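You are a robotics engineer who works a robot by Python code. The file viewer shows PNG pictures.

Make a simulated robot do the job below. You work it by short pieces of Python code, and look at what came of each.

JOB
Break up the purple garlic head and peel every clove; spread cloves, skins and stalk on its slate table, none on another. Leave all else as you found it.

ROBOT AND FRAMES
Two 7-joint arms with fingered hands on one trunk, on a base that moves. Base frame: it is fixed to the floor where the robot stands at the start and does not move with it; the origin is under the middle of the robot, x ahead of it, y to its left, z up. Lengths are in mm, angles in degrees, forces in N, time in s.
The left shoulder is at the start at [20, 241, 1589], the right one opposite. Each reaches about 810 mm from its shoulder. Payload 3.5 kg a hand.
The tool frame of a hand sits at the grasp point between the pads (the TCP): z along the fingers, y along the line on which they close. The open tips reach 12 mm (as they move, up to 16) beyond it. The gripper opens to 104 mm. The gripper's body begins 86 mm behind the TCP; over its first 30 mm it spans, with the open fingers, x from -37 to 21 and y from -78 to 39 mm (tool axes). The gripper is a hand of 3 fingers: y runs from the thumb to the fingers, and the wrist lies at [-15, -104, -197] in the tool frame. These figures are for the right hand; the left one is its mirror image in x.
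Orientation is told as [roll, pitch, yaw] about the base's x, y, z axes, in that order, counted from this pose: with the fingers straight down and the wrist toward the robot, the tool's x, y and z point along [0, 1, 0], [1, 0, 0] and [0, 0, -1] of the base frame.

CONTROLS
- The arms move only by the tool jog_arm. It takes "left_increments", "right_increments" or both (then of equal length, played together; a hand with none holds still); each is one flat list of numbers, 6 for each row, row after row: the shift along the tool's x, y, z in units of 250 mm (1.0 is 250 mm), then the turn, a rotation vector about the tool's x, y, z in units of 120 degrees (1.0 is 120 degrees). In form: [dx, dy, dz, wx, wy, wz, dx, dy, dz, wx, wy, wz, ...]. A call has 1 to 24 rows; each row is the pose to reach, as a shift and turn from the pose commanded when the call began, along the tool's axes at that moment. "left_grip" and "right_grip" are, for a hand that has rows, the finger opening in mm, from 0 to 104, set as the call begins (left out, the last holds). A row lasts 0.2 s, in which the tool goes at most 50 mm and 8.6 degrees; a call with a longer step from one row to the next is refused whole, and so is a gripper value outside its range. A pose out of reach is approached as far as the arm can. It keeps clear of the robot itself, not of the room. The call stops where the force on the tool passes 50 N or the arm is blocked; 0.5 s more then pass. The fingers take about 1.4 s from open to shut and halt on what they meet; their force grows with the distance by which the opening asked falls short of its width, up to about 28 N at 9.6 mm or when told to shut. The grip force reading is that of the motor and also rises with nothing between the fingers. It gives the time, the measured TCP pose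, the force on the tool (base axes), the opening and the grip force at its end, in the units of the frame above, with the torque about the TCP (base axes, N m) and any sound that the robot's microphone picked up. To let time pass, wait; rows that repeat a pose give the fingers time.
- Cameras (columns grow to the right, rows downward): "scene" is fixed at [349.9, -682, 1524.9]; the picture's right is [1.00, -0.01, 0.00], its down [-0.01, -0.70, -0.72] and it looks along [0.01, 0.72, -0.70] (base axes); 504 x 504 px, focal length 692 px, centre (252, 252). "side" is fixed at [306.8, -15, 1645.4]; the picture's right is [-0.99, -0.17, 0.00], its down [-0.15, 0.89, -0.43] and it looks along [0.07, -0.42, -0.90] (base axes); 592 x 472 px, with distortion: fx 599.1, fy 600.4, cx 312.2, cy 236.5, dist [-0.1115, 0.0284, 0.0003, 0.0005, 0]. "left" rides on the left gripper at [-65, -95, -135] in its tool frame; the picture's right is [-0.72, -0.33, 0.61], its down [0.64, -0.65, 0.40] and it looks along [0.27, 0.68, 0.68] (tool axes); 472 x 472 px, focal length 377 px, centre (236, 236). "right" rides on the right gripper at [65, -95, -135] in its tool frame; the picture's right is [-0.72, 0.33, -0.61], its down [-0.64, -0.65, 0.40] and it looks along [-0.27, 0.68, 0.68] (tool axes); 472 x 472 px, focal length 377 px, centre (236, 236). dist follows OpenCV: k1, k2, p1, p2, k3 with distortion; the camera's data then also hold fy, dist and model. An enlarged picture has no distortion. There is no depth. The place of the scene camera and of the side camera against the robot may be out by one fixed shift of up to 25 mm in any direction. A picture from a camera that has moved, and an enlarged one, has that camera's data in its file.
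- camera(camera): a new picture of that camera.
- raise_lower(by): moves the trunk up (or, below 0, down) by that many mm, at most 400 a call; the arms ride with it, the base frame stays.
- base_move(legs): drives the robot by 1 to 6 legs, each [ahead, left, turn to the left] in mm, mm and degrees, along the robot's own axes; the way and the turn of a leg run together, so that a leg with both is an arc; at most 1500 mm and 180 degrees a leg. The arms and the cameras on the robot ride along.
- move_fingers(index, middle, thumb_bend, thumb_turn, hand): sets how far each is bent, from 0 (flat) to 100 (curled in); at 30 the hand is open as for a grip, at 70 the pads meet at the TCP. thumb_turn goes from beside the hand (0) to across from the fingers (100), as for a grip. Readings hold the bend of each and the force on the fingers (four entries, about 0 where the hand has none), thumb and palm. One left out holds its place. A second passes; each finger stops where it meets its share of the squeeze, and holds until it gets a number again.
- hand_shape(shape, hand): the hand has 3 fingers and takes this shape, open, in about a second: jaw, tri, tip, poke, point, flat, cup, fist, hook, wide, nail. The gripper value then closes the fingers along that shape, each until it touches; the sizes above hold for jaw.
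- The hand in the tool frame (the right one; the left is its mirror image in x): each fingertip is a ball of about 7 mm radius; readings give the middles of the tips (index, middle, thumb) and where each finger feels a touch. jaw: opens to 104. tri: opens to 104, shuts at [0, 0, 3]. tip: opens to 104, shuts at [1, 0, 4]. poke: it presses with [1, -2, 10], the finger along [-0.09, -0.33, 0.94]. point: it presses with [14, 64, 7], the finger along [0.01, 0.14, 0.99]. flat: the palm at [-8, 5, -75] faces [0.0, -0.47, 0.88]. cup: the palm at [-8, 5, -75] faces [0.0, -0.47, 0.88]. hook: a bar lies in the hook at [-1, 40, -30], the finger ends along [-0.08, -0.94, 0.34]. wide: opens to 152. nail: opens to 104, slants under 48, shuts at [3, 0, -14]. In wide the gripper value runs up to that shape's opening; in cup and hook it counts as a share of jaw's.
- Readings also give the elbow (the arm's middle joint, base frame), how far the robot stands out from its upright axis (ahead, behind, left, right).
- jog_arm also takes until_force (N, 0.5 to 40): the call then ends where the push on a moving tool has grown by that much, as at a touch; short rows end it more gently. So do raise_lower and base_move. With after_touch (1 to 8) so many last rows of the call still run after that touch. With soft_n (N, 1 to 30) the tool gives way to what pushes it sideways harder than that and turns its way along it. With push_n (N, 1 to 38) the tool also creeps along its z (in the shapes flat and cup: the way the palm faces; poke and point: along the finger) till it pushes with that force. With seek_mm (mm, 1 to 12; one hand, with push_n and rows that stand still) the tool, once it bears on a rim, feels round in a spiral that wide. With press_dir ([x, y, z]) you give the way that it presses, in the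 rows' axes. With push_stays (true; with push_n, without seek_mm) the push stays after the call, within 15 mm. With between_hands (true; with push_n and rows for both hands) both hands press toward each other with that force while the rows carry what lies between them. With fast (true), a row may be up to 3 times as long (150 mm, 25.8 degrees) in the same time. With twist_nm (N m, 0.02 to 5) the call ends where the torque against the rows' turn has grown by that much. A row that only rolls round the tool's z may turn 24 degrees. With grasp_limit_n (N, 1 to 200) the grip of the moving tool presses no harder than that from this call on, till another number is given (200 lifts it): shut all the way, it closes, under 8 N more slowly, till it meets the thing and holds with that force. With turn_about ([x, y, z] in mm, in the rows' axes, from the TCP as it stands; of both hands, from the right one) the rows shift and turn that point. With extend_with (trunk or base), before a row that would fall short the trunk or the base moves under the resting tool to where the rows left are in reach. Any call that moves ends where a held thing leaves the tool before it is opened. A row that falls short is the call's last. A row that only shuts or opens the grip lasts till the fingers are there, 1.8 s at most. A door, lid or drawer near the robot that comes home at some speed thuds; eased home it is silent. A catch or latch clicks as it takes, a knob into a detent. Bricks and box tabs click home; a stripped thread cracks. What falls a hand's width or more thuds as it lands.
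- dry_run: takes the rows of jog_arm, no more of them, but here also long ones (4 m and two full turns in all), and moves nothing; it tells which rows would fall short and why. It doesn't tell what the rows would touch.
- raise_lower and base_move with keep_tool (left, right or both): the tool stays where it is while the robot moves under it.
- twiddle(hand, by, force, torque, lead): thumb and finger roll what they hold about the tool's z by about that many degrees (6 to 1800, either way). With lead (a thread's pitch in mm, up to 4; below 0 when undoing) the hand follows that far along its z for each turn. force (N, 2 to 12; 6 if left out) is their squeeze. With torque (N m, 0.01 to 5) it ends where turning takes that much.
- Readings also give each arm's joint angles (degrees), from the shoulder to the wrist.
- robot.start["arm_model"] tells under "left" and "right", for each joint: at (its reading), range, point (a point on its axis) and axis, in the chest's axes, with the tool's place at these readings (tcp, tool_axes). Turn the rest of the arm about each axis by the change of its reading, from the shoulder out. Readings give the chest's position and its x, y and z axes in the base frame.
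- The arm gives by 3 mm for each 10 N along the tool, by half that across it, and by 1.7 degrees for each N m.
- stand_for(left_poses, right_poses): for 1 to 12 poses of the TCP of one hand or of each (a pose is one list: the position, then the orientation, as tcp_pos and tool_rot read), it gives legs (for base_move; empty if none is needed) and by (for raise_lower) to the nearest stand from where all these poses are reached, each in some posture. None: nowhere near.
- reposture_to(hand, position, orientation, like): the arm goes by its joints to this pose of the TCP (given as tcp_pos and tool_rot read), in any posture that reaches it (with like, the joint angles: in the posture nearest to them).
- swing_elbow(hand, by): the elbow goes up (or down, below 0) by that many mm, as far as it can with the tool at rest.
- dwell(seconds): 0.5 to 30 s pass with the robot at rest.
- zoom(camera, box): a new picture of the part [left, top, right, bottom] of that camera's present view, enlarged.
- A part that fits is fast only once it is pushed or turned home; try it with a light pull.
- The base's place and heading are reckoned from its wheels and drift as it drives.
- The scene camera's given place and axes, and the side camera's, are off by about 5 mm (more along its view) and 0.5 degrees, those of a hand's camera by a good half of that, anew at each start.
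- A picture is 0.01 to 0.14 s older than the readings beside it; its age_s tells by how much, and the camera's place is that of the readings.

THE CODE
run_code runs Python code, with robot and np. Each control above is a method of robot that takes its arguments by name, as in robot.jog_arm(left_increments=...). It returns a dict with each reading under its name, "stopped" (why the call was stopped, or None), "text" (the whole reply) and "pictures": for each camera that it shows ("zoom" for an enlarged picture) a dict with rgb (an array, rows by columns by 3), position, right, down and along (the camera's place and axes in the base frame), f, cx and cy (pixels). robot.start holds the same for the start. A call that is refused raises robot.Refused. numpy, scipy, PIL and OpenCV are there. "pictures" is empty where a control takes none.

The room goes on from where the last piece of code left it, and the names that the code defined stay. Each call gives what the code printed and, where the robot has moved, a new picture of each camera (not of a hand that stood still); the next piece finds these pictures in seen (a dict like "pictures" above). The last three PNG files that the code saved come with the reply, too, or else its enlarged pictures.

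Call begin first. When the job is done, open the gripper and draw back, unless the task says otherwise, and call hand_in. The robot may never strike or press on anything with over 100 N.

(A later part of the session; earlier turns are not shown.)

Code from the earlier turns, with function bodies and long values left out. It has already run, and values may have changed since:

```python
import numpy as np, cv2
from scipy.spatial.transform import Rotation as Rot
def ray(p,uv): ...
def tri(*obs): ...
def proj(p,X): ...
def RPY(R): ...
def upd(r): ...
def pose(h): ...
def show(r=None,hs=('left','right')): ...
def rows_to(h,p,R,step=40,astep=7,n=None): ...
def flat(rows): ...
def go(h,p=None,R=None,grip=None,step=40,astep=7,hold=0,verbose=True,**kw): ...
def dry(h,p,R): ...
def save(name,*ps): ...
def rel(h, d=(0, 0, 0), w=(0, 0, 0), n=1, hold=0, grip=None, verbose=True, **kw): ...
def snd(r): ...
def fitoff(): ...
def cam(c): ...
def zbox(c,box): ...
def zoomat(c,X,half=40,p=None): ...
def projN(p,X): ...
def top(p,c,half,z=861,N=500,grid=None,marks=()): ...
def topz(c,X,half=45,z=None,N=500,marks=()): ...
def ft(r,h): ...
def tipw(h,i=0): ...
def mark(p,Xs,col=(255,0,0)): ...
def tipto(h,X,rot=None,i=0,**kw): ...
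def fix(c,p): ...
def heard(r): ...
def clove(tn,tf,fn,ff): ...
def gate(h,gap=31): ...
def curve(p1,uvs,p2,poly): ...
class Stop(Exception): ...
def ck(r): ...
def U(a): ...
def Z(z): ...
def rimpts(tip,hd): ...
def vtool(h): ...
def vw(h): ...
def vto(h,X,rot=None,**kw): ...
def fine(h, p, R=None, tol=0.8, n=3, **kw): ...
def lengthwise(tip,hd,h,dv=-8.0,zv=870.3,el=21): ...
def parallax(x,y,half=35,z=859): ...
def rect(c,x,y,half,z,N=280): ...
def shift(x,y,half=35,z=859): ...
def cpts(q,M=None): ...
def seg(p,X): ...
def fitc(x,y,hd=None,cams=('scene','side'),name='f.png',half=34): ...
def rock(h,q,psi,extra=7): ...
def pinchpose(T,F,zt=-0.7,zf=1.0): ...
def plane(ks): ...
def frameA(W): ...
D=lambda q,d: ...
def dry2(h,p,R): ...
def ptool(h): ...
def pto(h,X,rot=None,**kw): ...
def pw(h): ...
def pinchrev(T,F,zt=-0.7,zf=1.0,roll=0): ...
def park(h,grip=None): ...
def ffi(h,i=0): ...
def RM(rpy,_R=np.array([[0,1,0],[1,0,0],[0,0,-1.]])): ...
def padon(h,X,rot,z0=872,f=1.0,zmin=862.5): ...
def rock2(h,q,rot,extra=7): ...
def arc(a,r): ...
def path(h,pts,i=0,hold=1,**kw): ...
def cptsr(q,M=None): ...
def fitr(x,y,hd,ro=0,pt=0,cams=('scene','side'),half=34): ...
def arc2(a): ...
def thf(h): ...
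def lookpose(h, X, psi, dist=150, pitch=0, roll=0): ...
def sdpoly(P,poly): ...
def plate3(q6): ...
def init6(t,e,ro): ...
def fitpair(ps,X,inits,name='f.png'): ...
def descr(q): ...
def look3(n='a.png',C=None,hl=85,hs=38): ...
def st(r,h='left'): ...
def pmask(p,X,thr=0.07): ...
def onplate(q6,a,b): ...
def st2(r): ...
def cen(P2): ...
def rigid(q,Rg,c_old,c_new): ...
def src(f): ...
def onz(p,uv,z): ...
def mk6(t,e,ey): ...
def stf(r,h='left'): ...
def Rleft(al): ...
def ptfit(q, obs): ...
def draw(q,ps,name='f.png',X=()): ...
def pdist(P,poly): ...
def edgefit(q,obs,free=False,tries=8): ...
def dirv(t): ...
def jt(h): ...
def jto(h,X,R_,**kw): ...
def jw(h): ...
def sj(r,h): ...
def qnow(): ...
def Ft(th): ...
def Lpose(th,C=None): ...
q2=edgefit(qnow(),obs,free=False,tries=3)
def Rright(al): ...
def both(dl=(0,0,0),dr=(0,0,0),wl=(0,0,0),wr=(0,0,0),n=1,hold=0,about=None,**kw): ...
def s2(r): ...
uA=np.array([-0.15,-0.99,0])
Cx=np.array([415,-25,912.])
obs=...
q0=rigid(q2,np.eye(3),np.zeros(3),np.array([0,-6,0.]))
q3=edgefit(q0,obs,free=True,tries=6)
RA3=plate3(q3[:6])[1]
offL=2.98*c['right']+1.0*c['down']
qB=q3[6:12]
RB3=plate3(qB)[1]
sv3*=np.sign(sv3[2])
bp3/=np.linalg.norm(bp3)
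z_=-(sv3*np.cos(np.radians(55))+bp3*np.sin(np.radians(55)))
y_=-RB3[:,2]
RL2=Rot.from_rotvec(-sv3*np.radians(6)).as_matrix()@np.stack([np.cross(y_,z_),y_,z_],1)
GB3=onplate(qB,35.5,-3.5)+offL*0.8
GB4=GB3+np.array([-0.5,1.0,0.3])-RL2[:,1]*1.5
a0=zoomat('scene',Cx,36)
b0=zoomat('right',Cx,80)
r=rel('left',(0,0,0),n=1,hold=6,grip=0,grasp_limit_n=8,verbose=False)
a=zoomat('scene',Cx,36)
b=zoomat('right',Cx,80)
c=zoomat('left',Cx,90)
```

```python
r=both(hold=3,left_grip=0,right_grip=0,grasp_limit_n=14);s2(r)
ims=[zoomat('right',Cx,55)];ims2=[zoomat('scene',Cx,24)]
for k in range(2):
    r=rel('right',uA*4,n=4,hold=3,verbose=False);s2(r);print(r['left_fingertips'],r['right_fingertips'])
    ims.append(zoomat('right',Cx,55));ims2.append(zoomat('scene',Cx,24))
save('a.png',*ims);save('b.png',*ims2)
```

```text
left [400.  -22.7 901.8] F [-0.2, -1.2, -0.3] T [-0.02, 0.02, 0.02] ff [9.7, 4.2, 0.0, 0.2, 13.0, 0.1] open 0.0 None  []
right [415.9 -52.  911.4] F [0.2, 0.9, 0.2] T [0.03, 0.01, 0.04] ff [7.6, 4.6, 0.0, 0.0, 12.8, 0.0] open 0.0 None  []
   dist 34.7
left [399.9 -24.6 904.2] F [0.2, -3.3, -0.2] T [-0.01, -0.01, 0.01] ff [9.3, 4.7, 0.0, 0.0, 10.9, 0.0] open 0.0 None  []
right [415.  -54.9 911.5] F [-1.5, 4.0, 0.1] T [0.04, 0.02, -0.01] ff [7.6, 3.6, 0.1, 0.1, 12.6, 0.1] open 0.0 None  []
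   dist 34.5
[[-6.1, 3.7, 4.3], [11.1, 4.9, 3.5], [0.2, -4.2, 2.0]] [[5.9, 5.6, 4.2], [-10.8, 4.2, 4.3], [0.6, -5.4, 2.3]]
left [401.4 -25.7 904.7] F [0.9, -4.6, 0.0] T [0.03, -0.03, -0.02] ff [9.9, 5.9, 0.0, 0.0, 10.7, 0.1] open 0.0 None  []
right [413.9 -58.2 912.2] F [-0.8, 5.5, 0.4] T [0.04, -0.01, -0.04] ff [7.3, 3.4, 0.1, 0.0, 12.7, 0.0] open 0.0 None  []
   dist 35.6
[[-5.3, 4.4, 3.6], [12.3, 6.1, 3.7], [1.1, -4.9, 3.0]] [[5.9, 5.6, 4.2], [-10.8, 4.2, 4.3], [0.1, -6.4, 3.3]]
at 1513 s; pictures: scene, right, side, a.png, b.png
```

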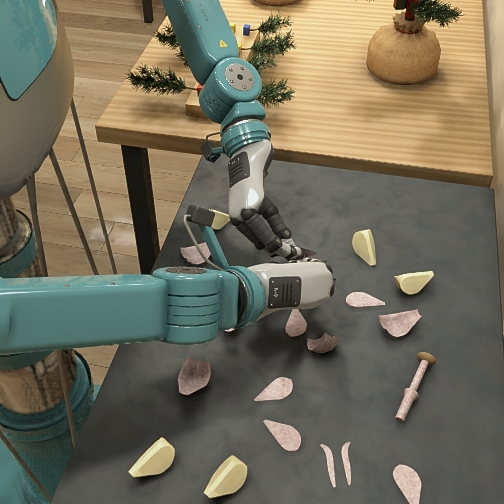

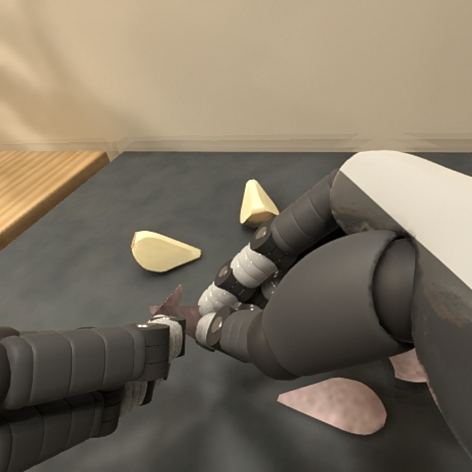

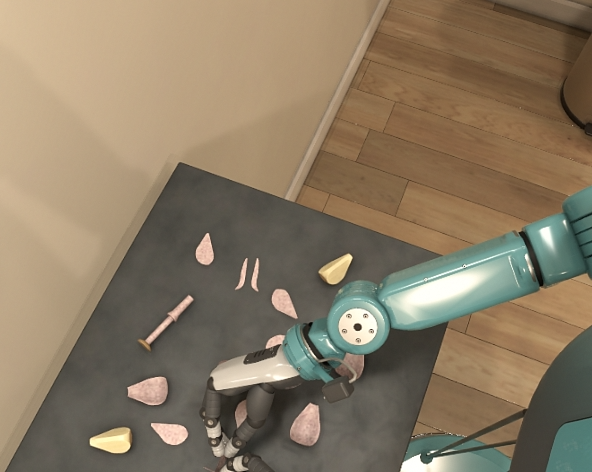

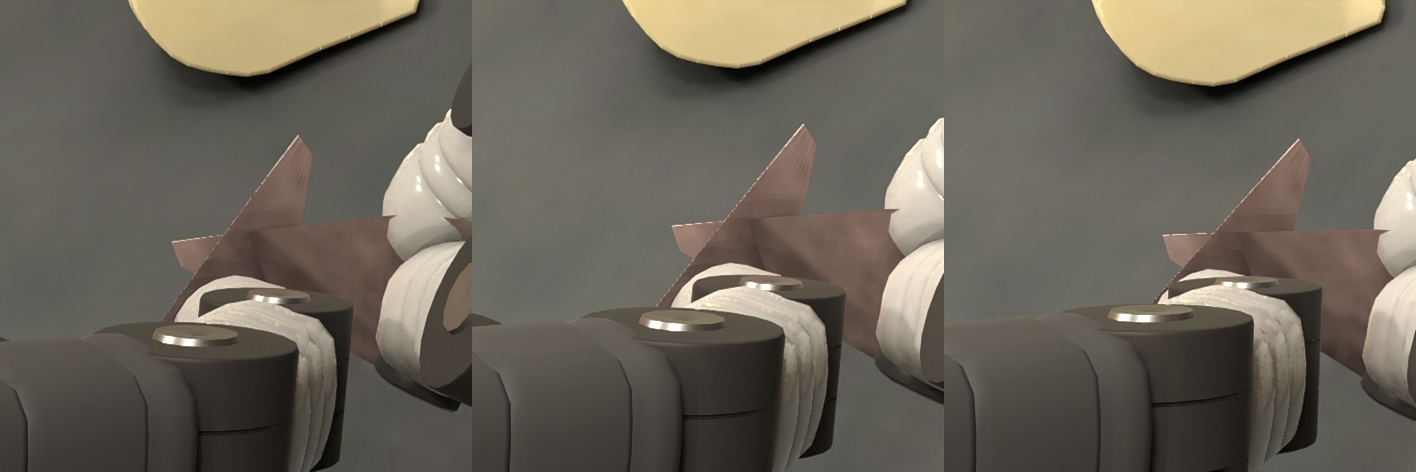

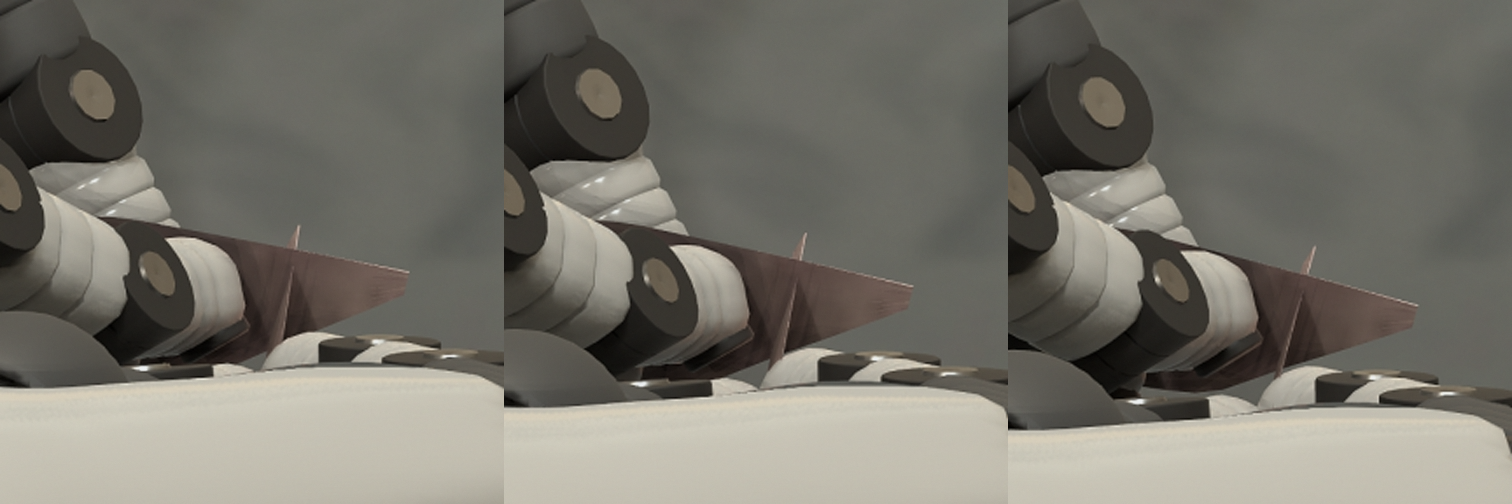

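```python
Jw=np.array([419.5,-32,910.])
ims=[];ims2=[]
for k in range(3):
    r=both(wl=(0,0,-7),wr=(0,0,7),n=4,hold=3,about=Jw);s2(r);print(r['left_fingertips'],r['right_fingertips'])
    ims.append(zoomat('right',Jw,60));ims2.append(zoomat('scene',Jw,24))
    if r['stopped'] or min(r['left_finger forces'][:2]+r['right_finger forces'][:2])<0.5:break
save('a.png',*ims);save('b.png',*ims2)
```

```text
left [402.6 -24.4 904.8] F [2.7, -7.2, 0.5] T [-0.02, 0.0, 0.02] ff [10.0, 5.7, 0.0, 0.1, 9.3, 0.0] open 0.0 None  []
right [416.  -57.4 909.7] F [-2.0, 7.7, 0.0] T [0.03, 0.01, -0.04] ff [7.6, 2.4, 0.0, 0.1, 13.7, 0.0] open 0.0 None  []
   dist 36.0
[[-4.9, 6.0, 3.6], [12.3, 6.1, 3.7], [0.4, -4.3, 2.4]] [[5.0, 4.3, 4.8], [-11.0, 3.0, 4.1], [0.1, -6.4, 3.3]]
left [405.1 -22.9 903.6] F [3.9, -7.7, 0.8] T [-0.01, -0.02, 0.1] ff [11.8, 5.2, 0.0, 0.0, 10.0, 0.1] open 0.0 None  []
right [418.1 -56.5 909. ] F [-3.7, 6.8, 0.0] T [0.03, 0.03, -0.05] ff [8.5, 1.6, 0.0, 0.0, 14.7, 0.1] open 0.0 None  []
   dist 36.4
[[-4.4, 5.4, 5.1], [12.3, 4.9, 4.0], [-0.1, -4.3, 2.8]] [[5.0, 4.3, 4.8], [-11.2, 2.1, 4.0], [0.1, -6.4, 3.3]]
left [406.6 -19.6 904. ] F [5.2, -9.9, 0.5] T [0.04, 0.02, 0.14] ff [13.2, 3.9, 0.0, 0.1, 9.3, 0.1] open 0.0 None  []
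right [420.8 -55.8 910. ] F [-4.1, 9.8, 0.2] T [0.0, 0.04, -0.13] ff [8.8, 0.8, 0.0, 0.0, 16.3, 0.0] open 0.0 None  []
   dist 39.3
[[-5.1, 6.3, 5.5], [11.7, 4.0, 3.9], [0.0, -5.8, 2.0]] [[5.2, 6.1, 4.2], [-11.2, 2.1, 4.0], [1.1, -7.4, 3.0]]
at 1518 s; pictures: scene, right, left, side, a.png, b.png
```

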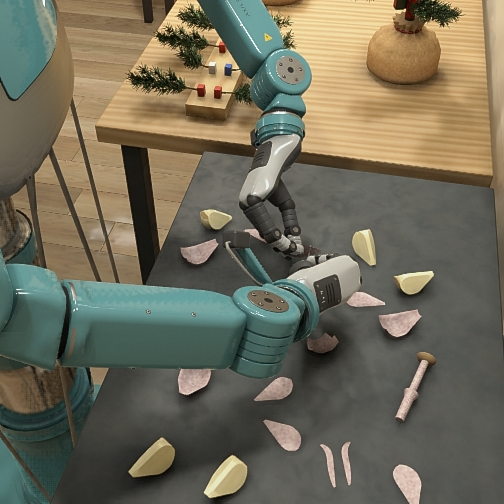

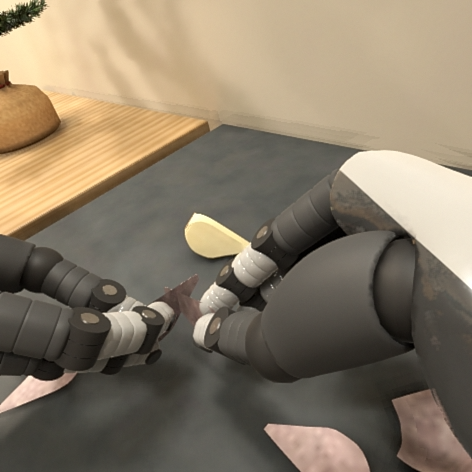

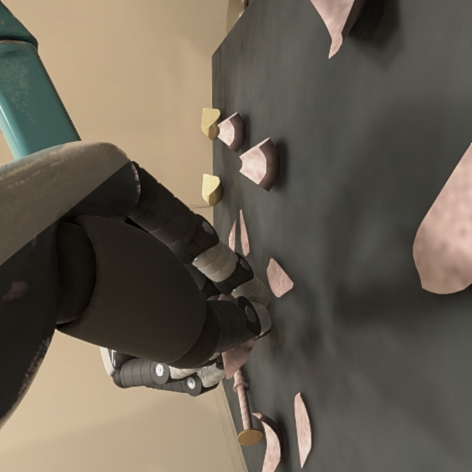

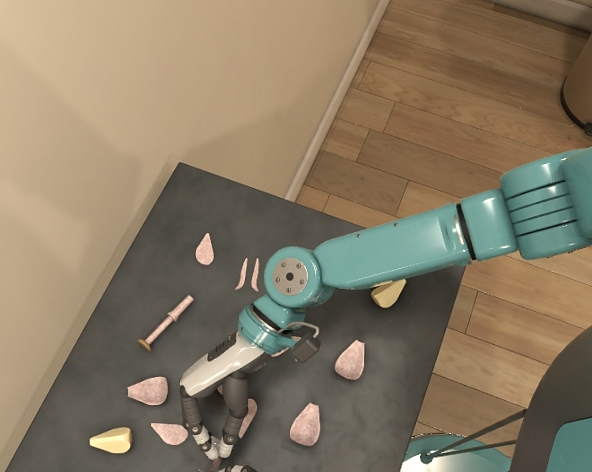

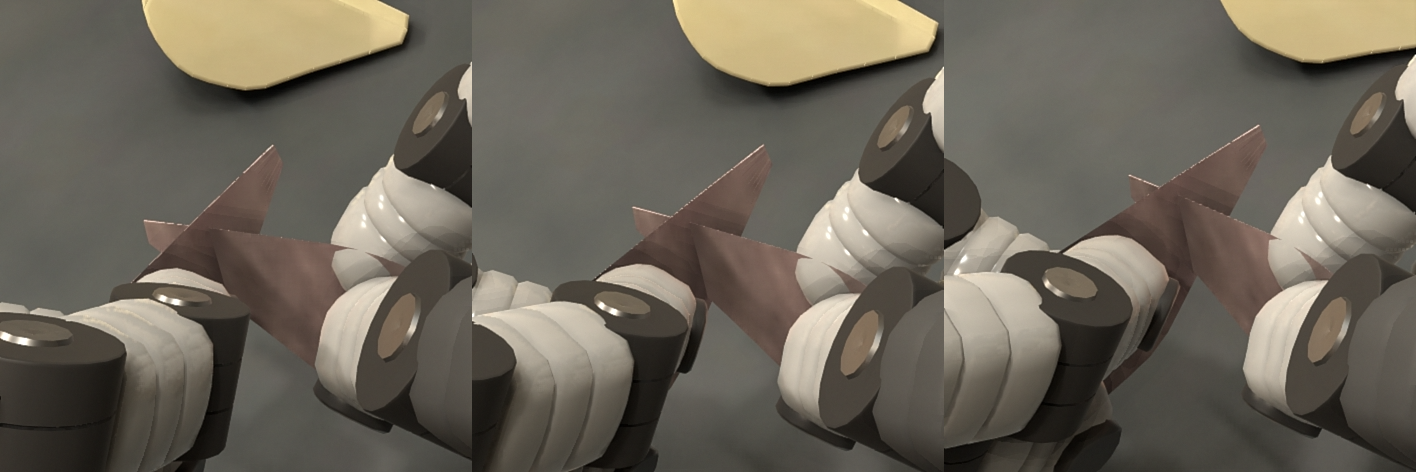

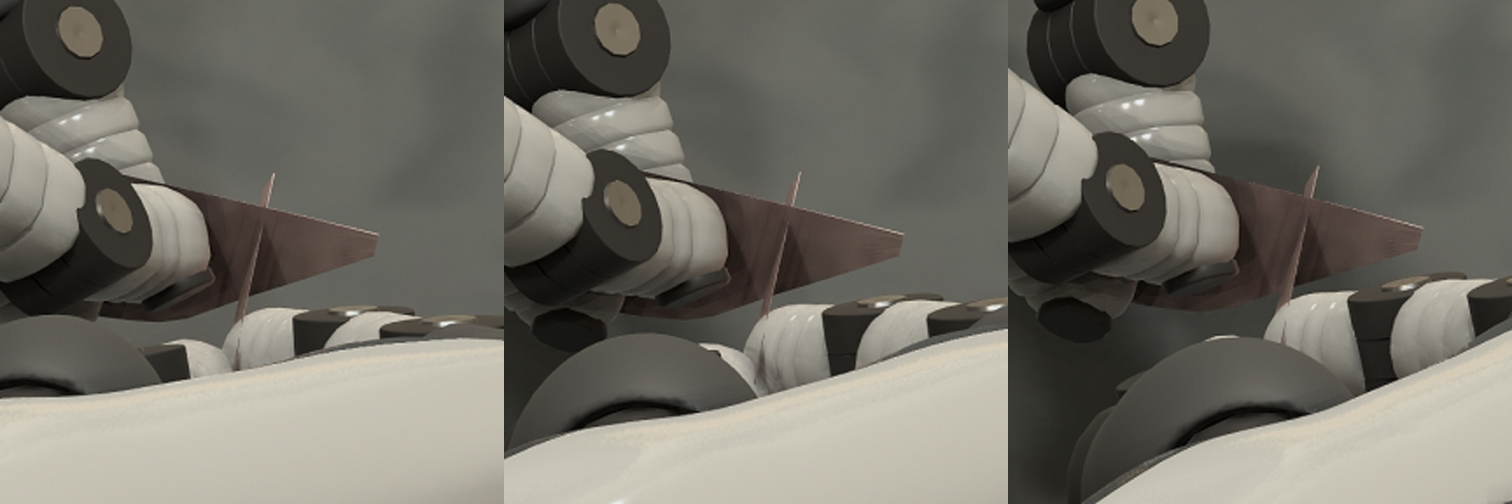

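```python
def spin(wl,wr,dl=(0,0,0),dr=(0,0,0),n=4,hold=3,**kw):
    # turn each hand about its own jaw point
    a_={}
    for h,d,w in(('left',dl,wl),('right',dr,wr)):
        p_,R_=pose(h);c_=jw(h);rows=[]
        for i in range(n):
            s_=(i+1)/n;wv=np.radians(np.array(w,float))*s_;dd=np.array(d,float)*s_+(Rot.from_rotvec(wv).as_matrix()-np.eye(3))@(p_-c_)
            rows.append(list(np.r_[R_.T@dd/250,R_.T@np.degrees(wv)/120]))
        a_[h+'_increments']=flat(rows+[rows[-1]]*hold)
    return upd(robot.jog_arm(**a_,**kw))
r=spin((0,0,17),(0,0,-19),n=8);s2(r);print(r['left_fingertips'],r['right_fingertips'])
ims=[zoomat('right',Jw,60)];ims2=[zoomat('scene',Jw,24)]
for k in range(2):
    r=upd(robot.dwell(seconds=4));s2(r)
    ims.append(zoomat('right',Jw,60));ims2.append(zoomat('scene',Jw,24))
save('a.png',*ims);save('b.png',*ims2)
```

```text
left [406.2 -22.3 905.2] F [2.8, -7.5, 0.1] T [0.01, -0.02, -0.06] ff [10.7, 5.6, 0.1, 0.0, 9.1, 0.0] open 0.0 None  []
right [423.3 -57.7 909.9] F [-3.3, 7.7, 1.2] T [0.01, 0.05, -0.01] ff [7.0, 2.3, 0.0, 0.0, 13.2, 0.0] open 0.0 None  []
   dist 39.6
[[-2.0, 3.8, 3.0], [12.2, 4.7, 4.0], [1.9, -4.5, 2.2]] [[7.4, 5.2, 3.6], [-10.5, 2.2, 3.8], [0.1, -5.6, 2.7]]
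left [406.5 -21.  907.6] F [-0.5, -3.8, 0.4] T [0.03, 0.01, -0.06] ff [0.0, 7.8, 0.0, 0.0, 0.0, 0.1] open 0.0 None  []
right [423.9 -59.6 911.7] F [1.6, 3.1, 1.6] T [0.04, 0.0, -0.06] ff [9.2, 3.2, 0.0, 0.0, 12.6, 0.0] open 0.0 None  []
   dist 42.6
left [406.6 -21.  907.6] F [0.5, -3.7, -0.8] T [0.04, 0.0, -0.08] ff [0.1, 7.9, 0.1, 0.1, 0.0, 0.0] open 0.0 None  []
right [423.7 -60.  912. ] F [-0.1, 3.8, 1.6] T [0.01, -0.02, -0.04] ff [8.5, 4.2, 0.0, 0.0, 12.7, 0.1] open 0.0 None  []
   dist 42.8
at 1528 s; pictures: scene, right, left, side, a.png, b.png
```

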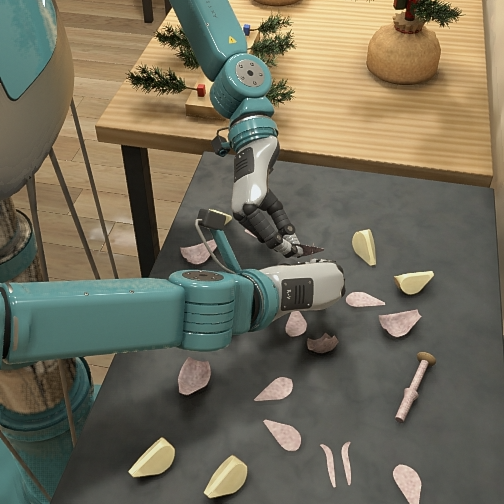

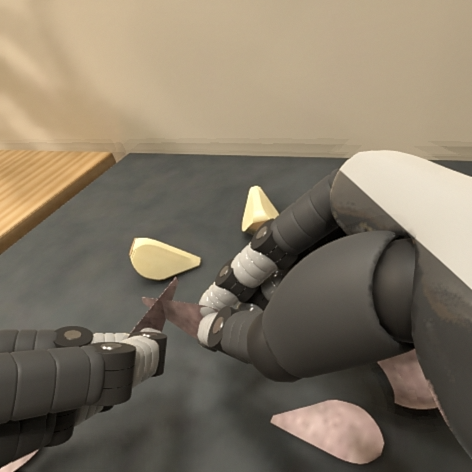

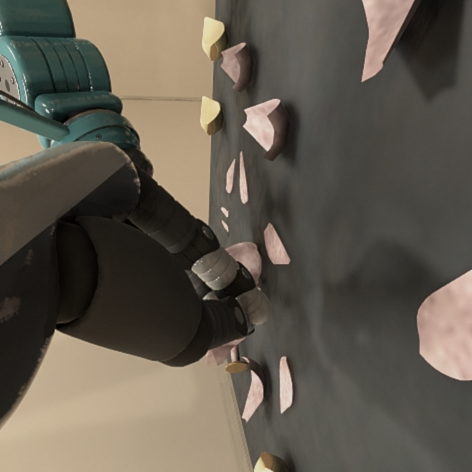

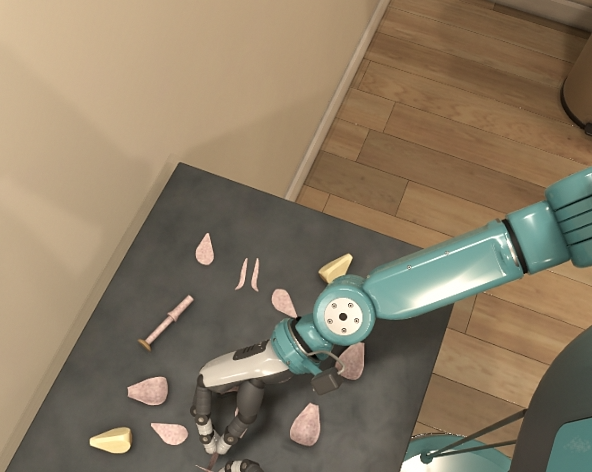

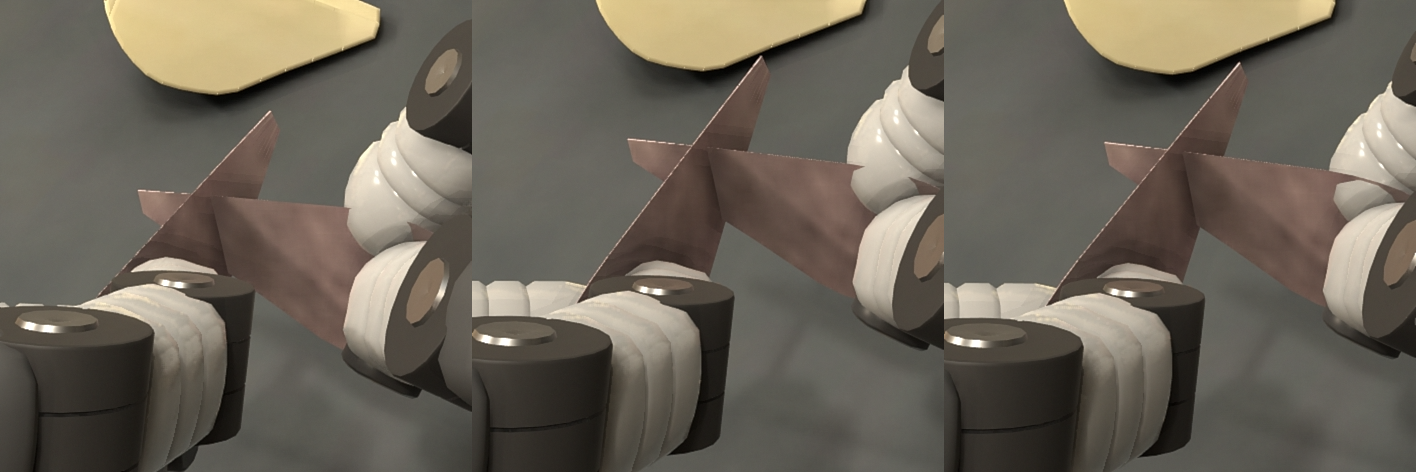

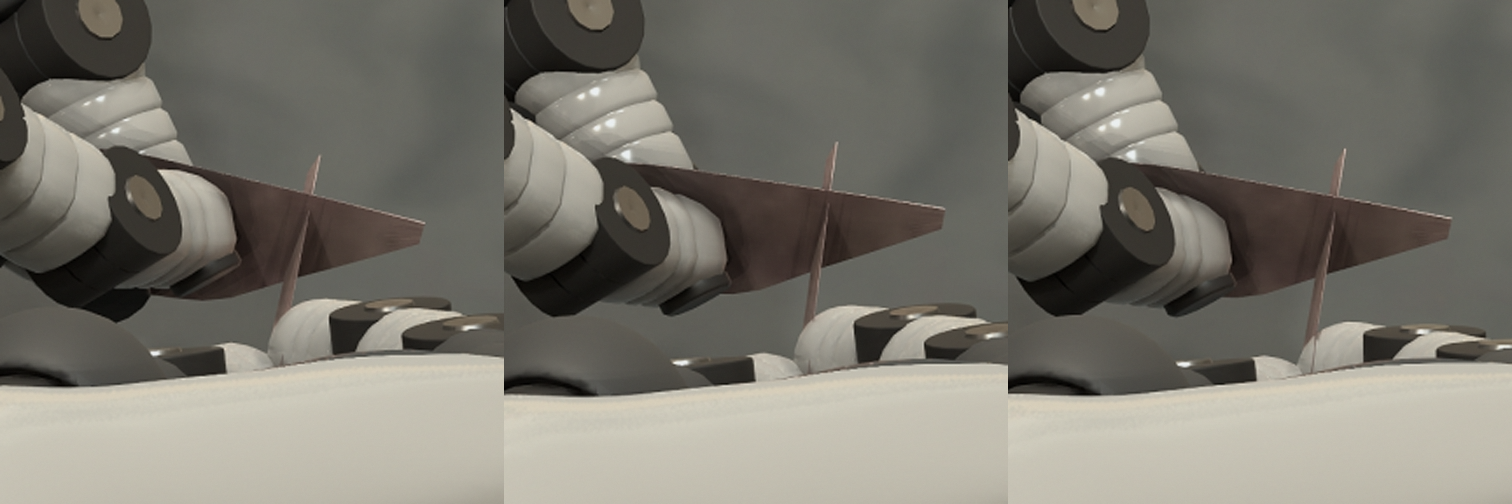

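```python
r=rel('right',-uA*2,n=2,hold=1,grip=0,grasp_limit_n=6,verbose=False);s2(r)
r=rel('left',(0,1.5,0),n=1,hold=5,grip=12,verbose=False);s2(r)
p,R=pose('left')
r=rel('left',-R[:,2]*50,n=8,hold=2,verbose=False);s2(r);print(r['right_fingertips'],r.get('right_touch'))
Cx=np.array([418,-35,912.])
a=zoomat('scene',Cx,36);b=zoomat('right',Cx,80);c=zoomat('left',Cx,80)
save('a.png',a,b,c)
```

```text
left [406.6 -19.2 907.7] F [-1.4, -3.0, -0.1] T [0.01, 0.03, -0.09] ff [0.1, 7.6, 0.0, 0.1, 10.7, 0.0] open 0.0 None  []
right [425.4 -58.9 911.2] F [0.4, 2.1, -0.4] T [0.01, -0.03, -0.02] ff [3.6, 2.8, 0.1, 0.0, 6.2, 0.0] open 0.0 None  []
   dist 44.1
left [401.8 -16.7 902.2] F [-2.8, 0.5, -1.2] T [0.09, 0.04, -0.1] ff [7.8, 6.6, 0.1, 0.0, 0.1, 0.0] open 14.3 None  []
right [425.2 -60.  910.5] F [3.1, -1.1, 0.8] T [0.0, 0.0, 0.03] ff [3.5, 4.2, 0.0, 0.1, 5.2, 0.0] open 0.0 None  []
   dist 50.0
left [374.8   2.7 940.4] F [-0.3, -0.2, -0.7] T [0.02, 0.06, 0.0] ff [0.1, 0.1, 0.0, 0.0, 0.0, 0.0] open 11.0 None  []
right [424.7 -59.5 911.6] F [0.0, -0.6, -0.1] T [0.01, 0.0, -0.03] ff [3.2, 2.5, 0.0, 0.0, 5.4, 0.1] open 0.0 None  []
   dist 84.7
[[6.3, 6.5, 4.0], [-10.7, 3.6, 3.9], [0.5, -6.7, 3.1]] [[5.5, 0.4, 3.6], [-9.1, -0.6, 3.7], [0.1, -0.8, 2.6]]
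at 1533 s; pictures: scene, left, side, a.png
```

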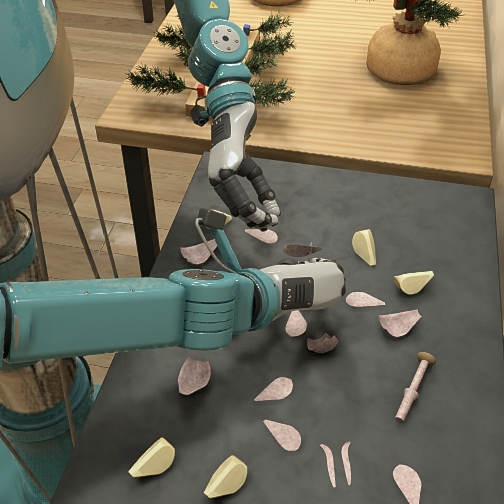

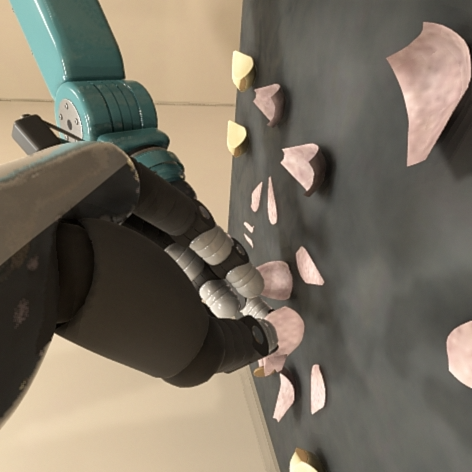

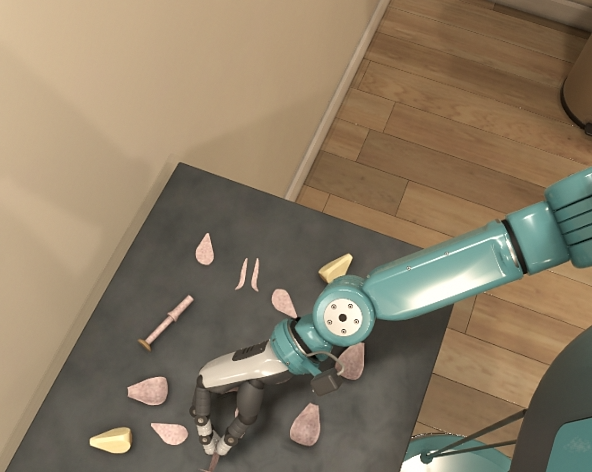

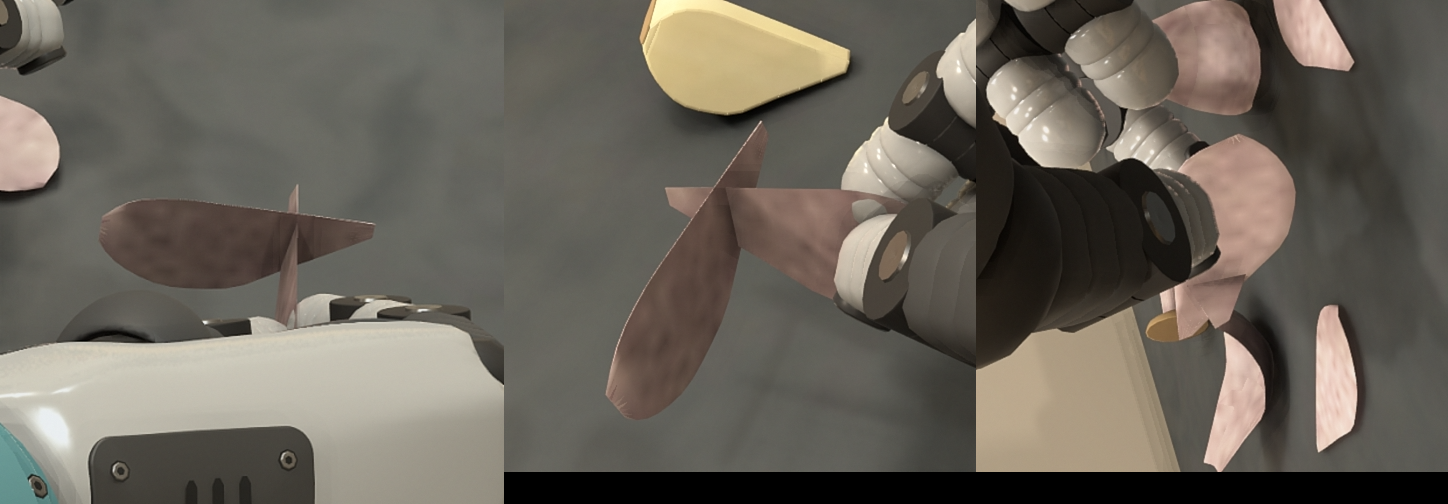

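```python
obs=[(1,a,[(99,235),(103,215),(130,201),(170,200),(230,207),(290,214),(374,224),(373,238),(330,252),(280,270),(240,285),(200,288),(160,283),(125,268)]),
(0,a,[(297,184),(290,198),(289,210),(280,270),(277,310),(298,270),(297,305)]),
(1,b,[(256,122),(263,138),(255,180),(235,150),(205,190),(170,240),(135,290),(112,340),(102,390),(115,410),(133,420),(160,410),(190,375),(215,315),(235,255)]),
(0,b,[(161,188),(165,204),(185,218),(230,187),(290,189),(335,191),(240,248),(290,275),(330,297)]),
(1,c,[(262,135),(290,148),(312,172),(319,200),(312,235),(290,262),(268,280),(230,145),(203,338),(203,315)]),
(0,c,[(268,280),(255,315),(240,327),(225,310)])]
q4=edgefit(rigid(q3,np.eye(3),np.zeros(3),np.array([2,-2,0.])),obs,free=True,tries=5);descr(q4);draw(q4,[a,b,c],'f.png')
qrest=np.r_[mk6([423.4,-2.9,860.1],np.array([423.4,-2.9,860.1])+np.array([-0.37,-0.05,0.93]),[0.5,0.83,0.24])]
Rrest=plate3(qrest)[1]
pR,RR=pose('right');RA4=plate3(q4[:6])[1]
def Rplace(yaw,T):
    Rg=Rot.from_euler('z',yaw,degrees=True).as_matrix()@Rrest@RA4.T
    return np.array(T)+Rg@(pR-q4[:3]),Rg@RR
for yaw in(0,25,50,75):
    p_,R_=Rplace(yaw,[425,-15,861]);print(yaw,'wrist',(p_+R_@[-15,-104,-197]).round(),'cam',(p_+R_@[65,-95,-135]).round(),end=' ');dry2('right',p_,R_)
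```

```text
rms 0.46 x [-0.6, 0.19, 0.01, 0.01, -1.56, 2.61, 0.76, 1.31]
P tip [425.6 -19.7 916.7] ex [-0.11, -0.99, -0.12] ey [0.13, -0.14, 0.98] n [-0.98, 0.09, 0.15] zmin 897.1 zmax 922.4 cross at 12.7 [424.2 -32.2 915.1] seam in plate [-0.03, 1.0, -0.0]
Q tip [439.1 -34.3 918.9] ex [-0.98, 0.13, -0.17] ey [-0.18, -0.07, 0.98] n [0.11, 0.99, 0.09] zmin 897.8 zmax 923.2 cross at 15.0 [424.4 -32.3 916.3] seam in plate [-0.32, 0.95, 0.0]
seam dir [0.14, -0.11, 0.98] angle 89.49094747400771
0 wrist [ 314.  131. 1037.] cam [363. 147. 949.] right [414. -17. 903.]  right hand would fall short: row 5, 6 (row 5: the arm would meet the other arm; short by 8.0 mm and 16.0 degrees; the last pose is in reach with the trunk moved by -150.0
25 wrist [ 262.   70. 1037.] cam [301. 105. 949.] right [415. -22. 903.]  right hand would fall short: row 5, 6 (row 5: the arm would meet the other arm; short by 4.0 mm and 8.0 degrees; the last pose is in reach with the trunk moved by -150.0 
50 wrist [ 242.   -6. 1037.] cam [261.  41. 949.] right [419. -25. 903.]  every row is in reach
75 wrist [ 255.  -85. 1037.] cam [253. -33. 949.] right [424. -27. 903.]  every row is in reach
at 1533 s; pictures: scene, side, f.png
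```

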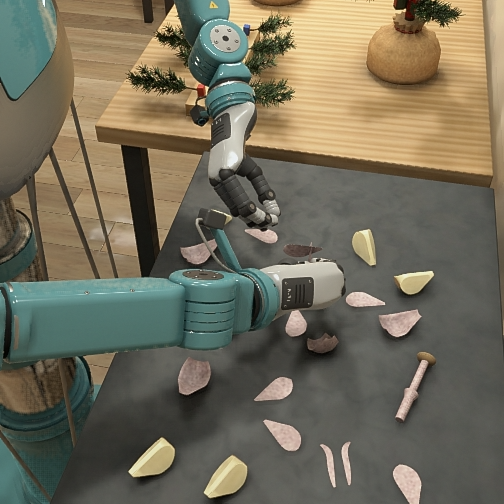

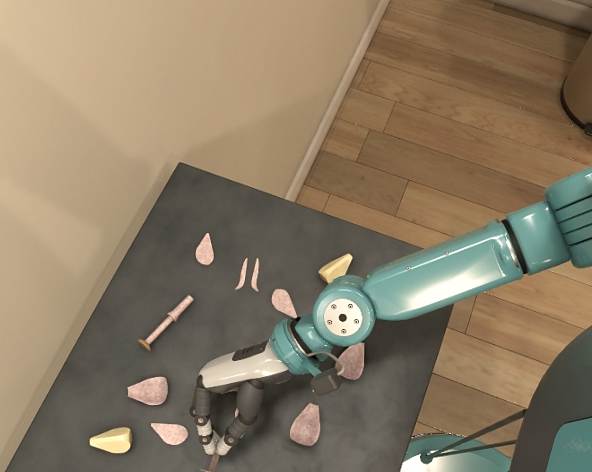

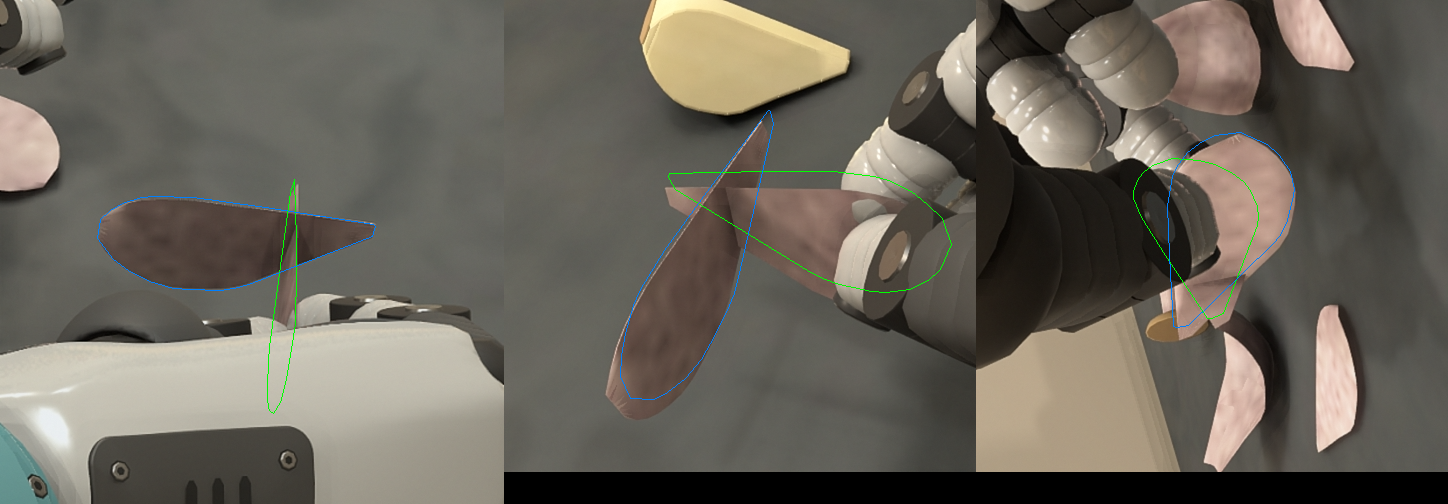

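```python
r=rel('left',(0,20,40),n=3,verbose=False)
r=go('left',[450,140,1010],[0,0,-60],step=25,verbose=False);sj(r,'left')
p_,R_=Rplace(40,[425,-15,875]);dry2('right',p_,R_)
r=go('right',p_,R_,step=8,astep=6,hold=2,verbose=False);sj(r,'right');print(r['right_joint angles'])
def qR():
    p_,R_=pose('right');return rigid(q4,R_@RR.T,pR,p_)
Cx=np.array([412,-18,890.])
a=zoomat('scene',Cx,36);b=zoomat('right',Cx,110);c=zoomat('left',Cx,60)
draw(qR(),[a,b,c],'a.png')
```

```text
left [ 449.5  140.6 1006.6] F [-0.5, 0.2, 0.2] T [-0.01, 0.01, -0.03] ff [0.0, 0.1, 0.0, 0.0, 0.0, 0.0] open 11.0 None  []
right [417. -24. 917.]  every row is in reach
right [418.  -24.9 913.3] F [-0.2, -0.8, -0.1] T [-0.02, 0.01, 0.0] ff [3.0, 2.0, 0.0, 0.0, 4.8, 0.1] open 0.0 None  []
[19.9, -0.5, -72.1, 67.9, -46.9, -74.6, 64.6]
at 1542 s; pictures: scene, right, left, side, a.png
```

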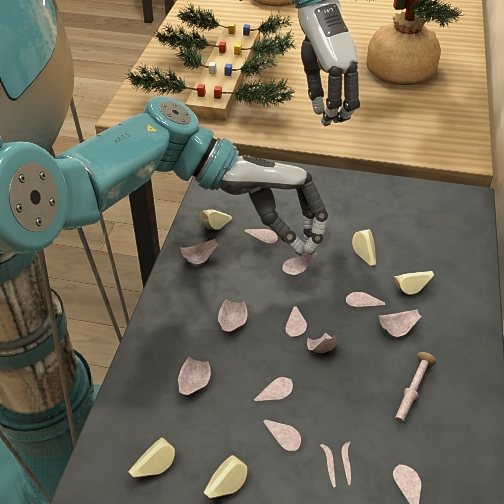

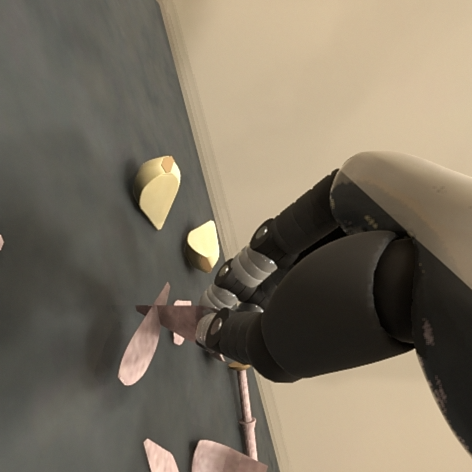

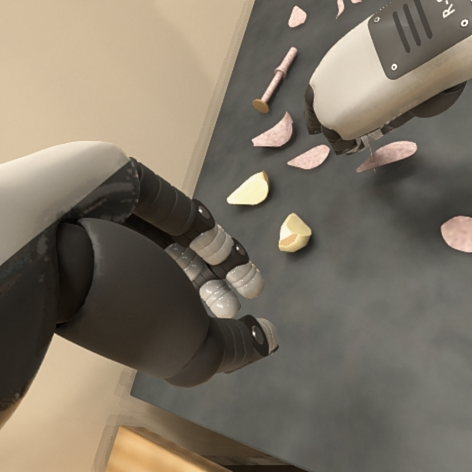

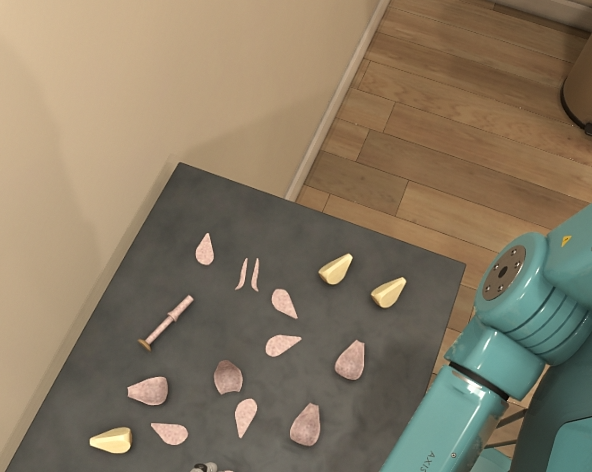

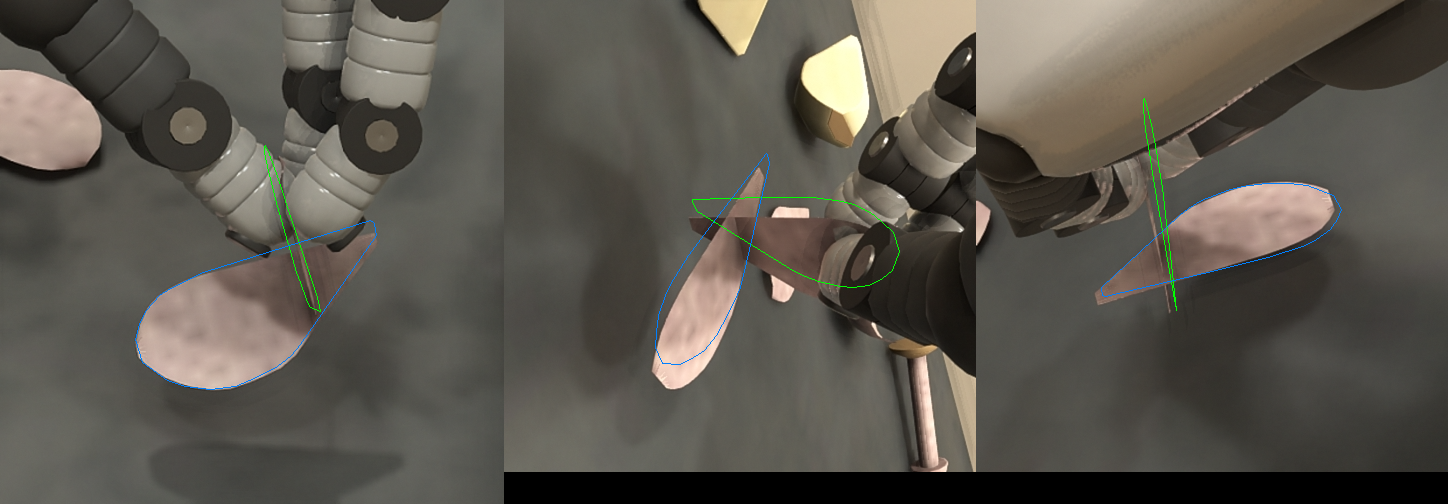

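```python
r=rel('right',(0,0,-10),n=5,verbose=False)
r=rel('right',(0,0,-8),n=16,until_force=2,verbose=False);sj(r,'right');descr(qR());q5=qR()
r=rel('right',(0,0,0),n=1,hold=6,grip=6,grasp_limit_n=2,verbose=False);sj(r,'right')
r=rel('right',(0,0,0),n=1,hold=8,grip=20,verbose=False);sj(r,'right')
a0=zoomat('scene',Cx+[0,0,-12],36)
p,R=pose('right')
r=rel('right',-R[:,2]*45,n=9,hold=2,verbose=False);sj(r,'right')
Cx=np.array([412,-20,878.])
a=zoomat('scene',Cx,30);b=zoomat('right',Cx,90);c=zoomat('left',Cx,50)
save('a.png',a0,a);qq=fitpair([a,b,c],onplate(q5[6:],30,-2),[q5],'f.png')
```

```text
right [418.5 -23.5 898.8] F [0.6, 0.1, 1.3] T [0.0, -0.01, 0.01] ff [2.7, 2.0, 0.1, 0.1, 3.9, 0.0] open 0.0 None stopped in row 11 (right hand): the force on the t []
P tip [425.5 -13.2 860.6] ex [-0.25, -0.27, 0.93] ey [-0.15, 0.96, 0.24] n [-0.96, -0.08, -0.28] zmin 860.6 zmax 907.6 cross at 12.7 [422.3 -16.7 872.4] seam in plate [-0.03, 1.0, 0.0]
Q tip [435.1  -9.8 877.8] ex [-0.86, -0.37, -0.34] ey [-0.43, 0.89, 0.11] n [0.26, 0.24, -0.93] zmin 860.6 zmax 877.8 cross at 15.0 [422.1 -15.5 872.7] seam in plate [-0.32, 0.95, 0.0]
seam dir [-0.14, 0.97, 0.21] angle 89.49094747400773
right [418.2 -25.5 900.2] F [0.0, 0.3, -0.2] T [0.0, 0.0, 0.0] ff [0.0, 0.0, 0.1, 0.0, 0.0, 0.0] open 4.4 None  []
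right [419.  -25.5 900.5] F [-0.1, 0.1, 0.5] T [0.03, -0.01, -0.05] ff [0.0, 0.0, 0.1, 0.1, 0.1, 0.0] open 17.2 None  []
right [402.4  -6.4 936.5] F [0.7, 0.3, 0.2] T [0.0, -0.02, 0.01] ff [0.0, 0.0, 0.1, 0.0, 0.1, 0.0] open 17.2 None  []
rms 7.25 offs [-0.3  0.9 -2.4  0.3]
P tip [420.  -17.2 883. ] ex [-0.11, -0.39, 0.92] ey [-0.59, 0.77, 0.25] n [-0.8, -0.51, -0.31] zmin 883.0 zmax 929.4 cross at -11.0 [421.2 -12.9 872.9] seam in plate [-0.06, 1.0, 0.0]
Q tip [433.9 -10.1 875.6] ex [-0.88, -0.41, -0.26] ey [-0.47, 0.85, 0.23] n [0.12, 0.32, -0.94] zmin 861.6 zmax 875.7 cross at 12.6 [422.9 -15.2 872.3] seam in plate [0.14, 0.99, 0.0]
seam dir [-0.58, 0.79, 0.19] angle 88.5202159090427
at 1553 s; pictures: scene, right, side, a.png, f.png
```

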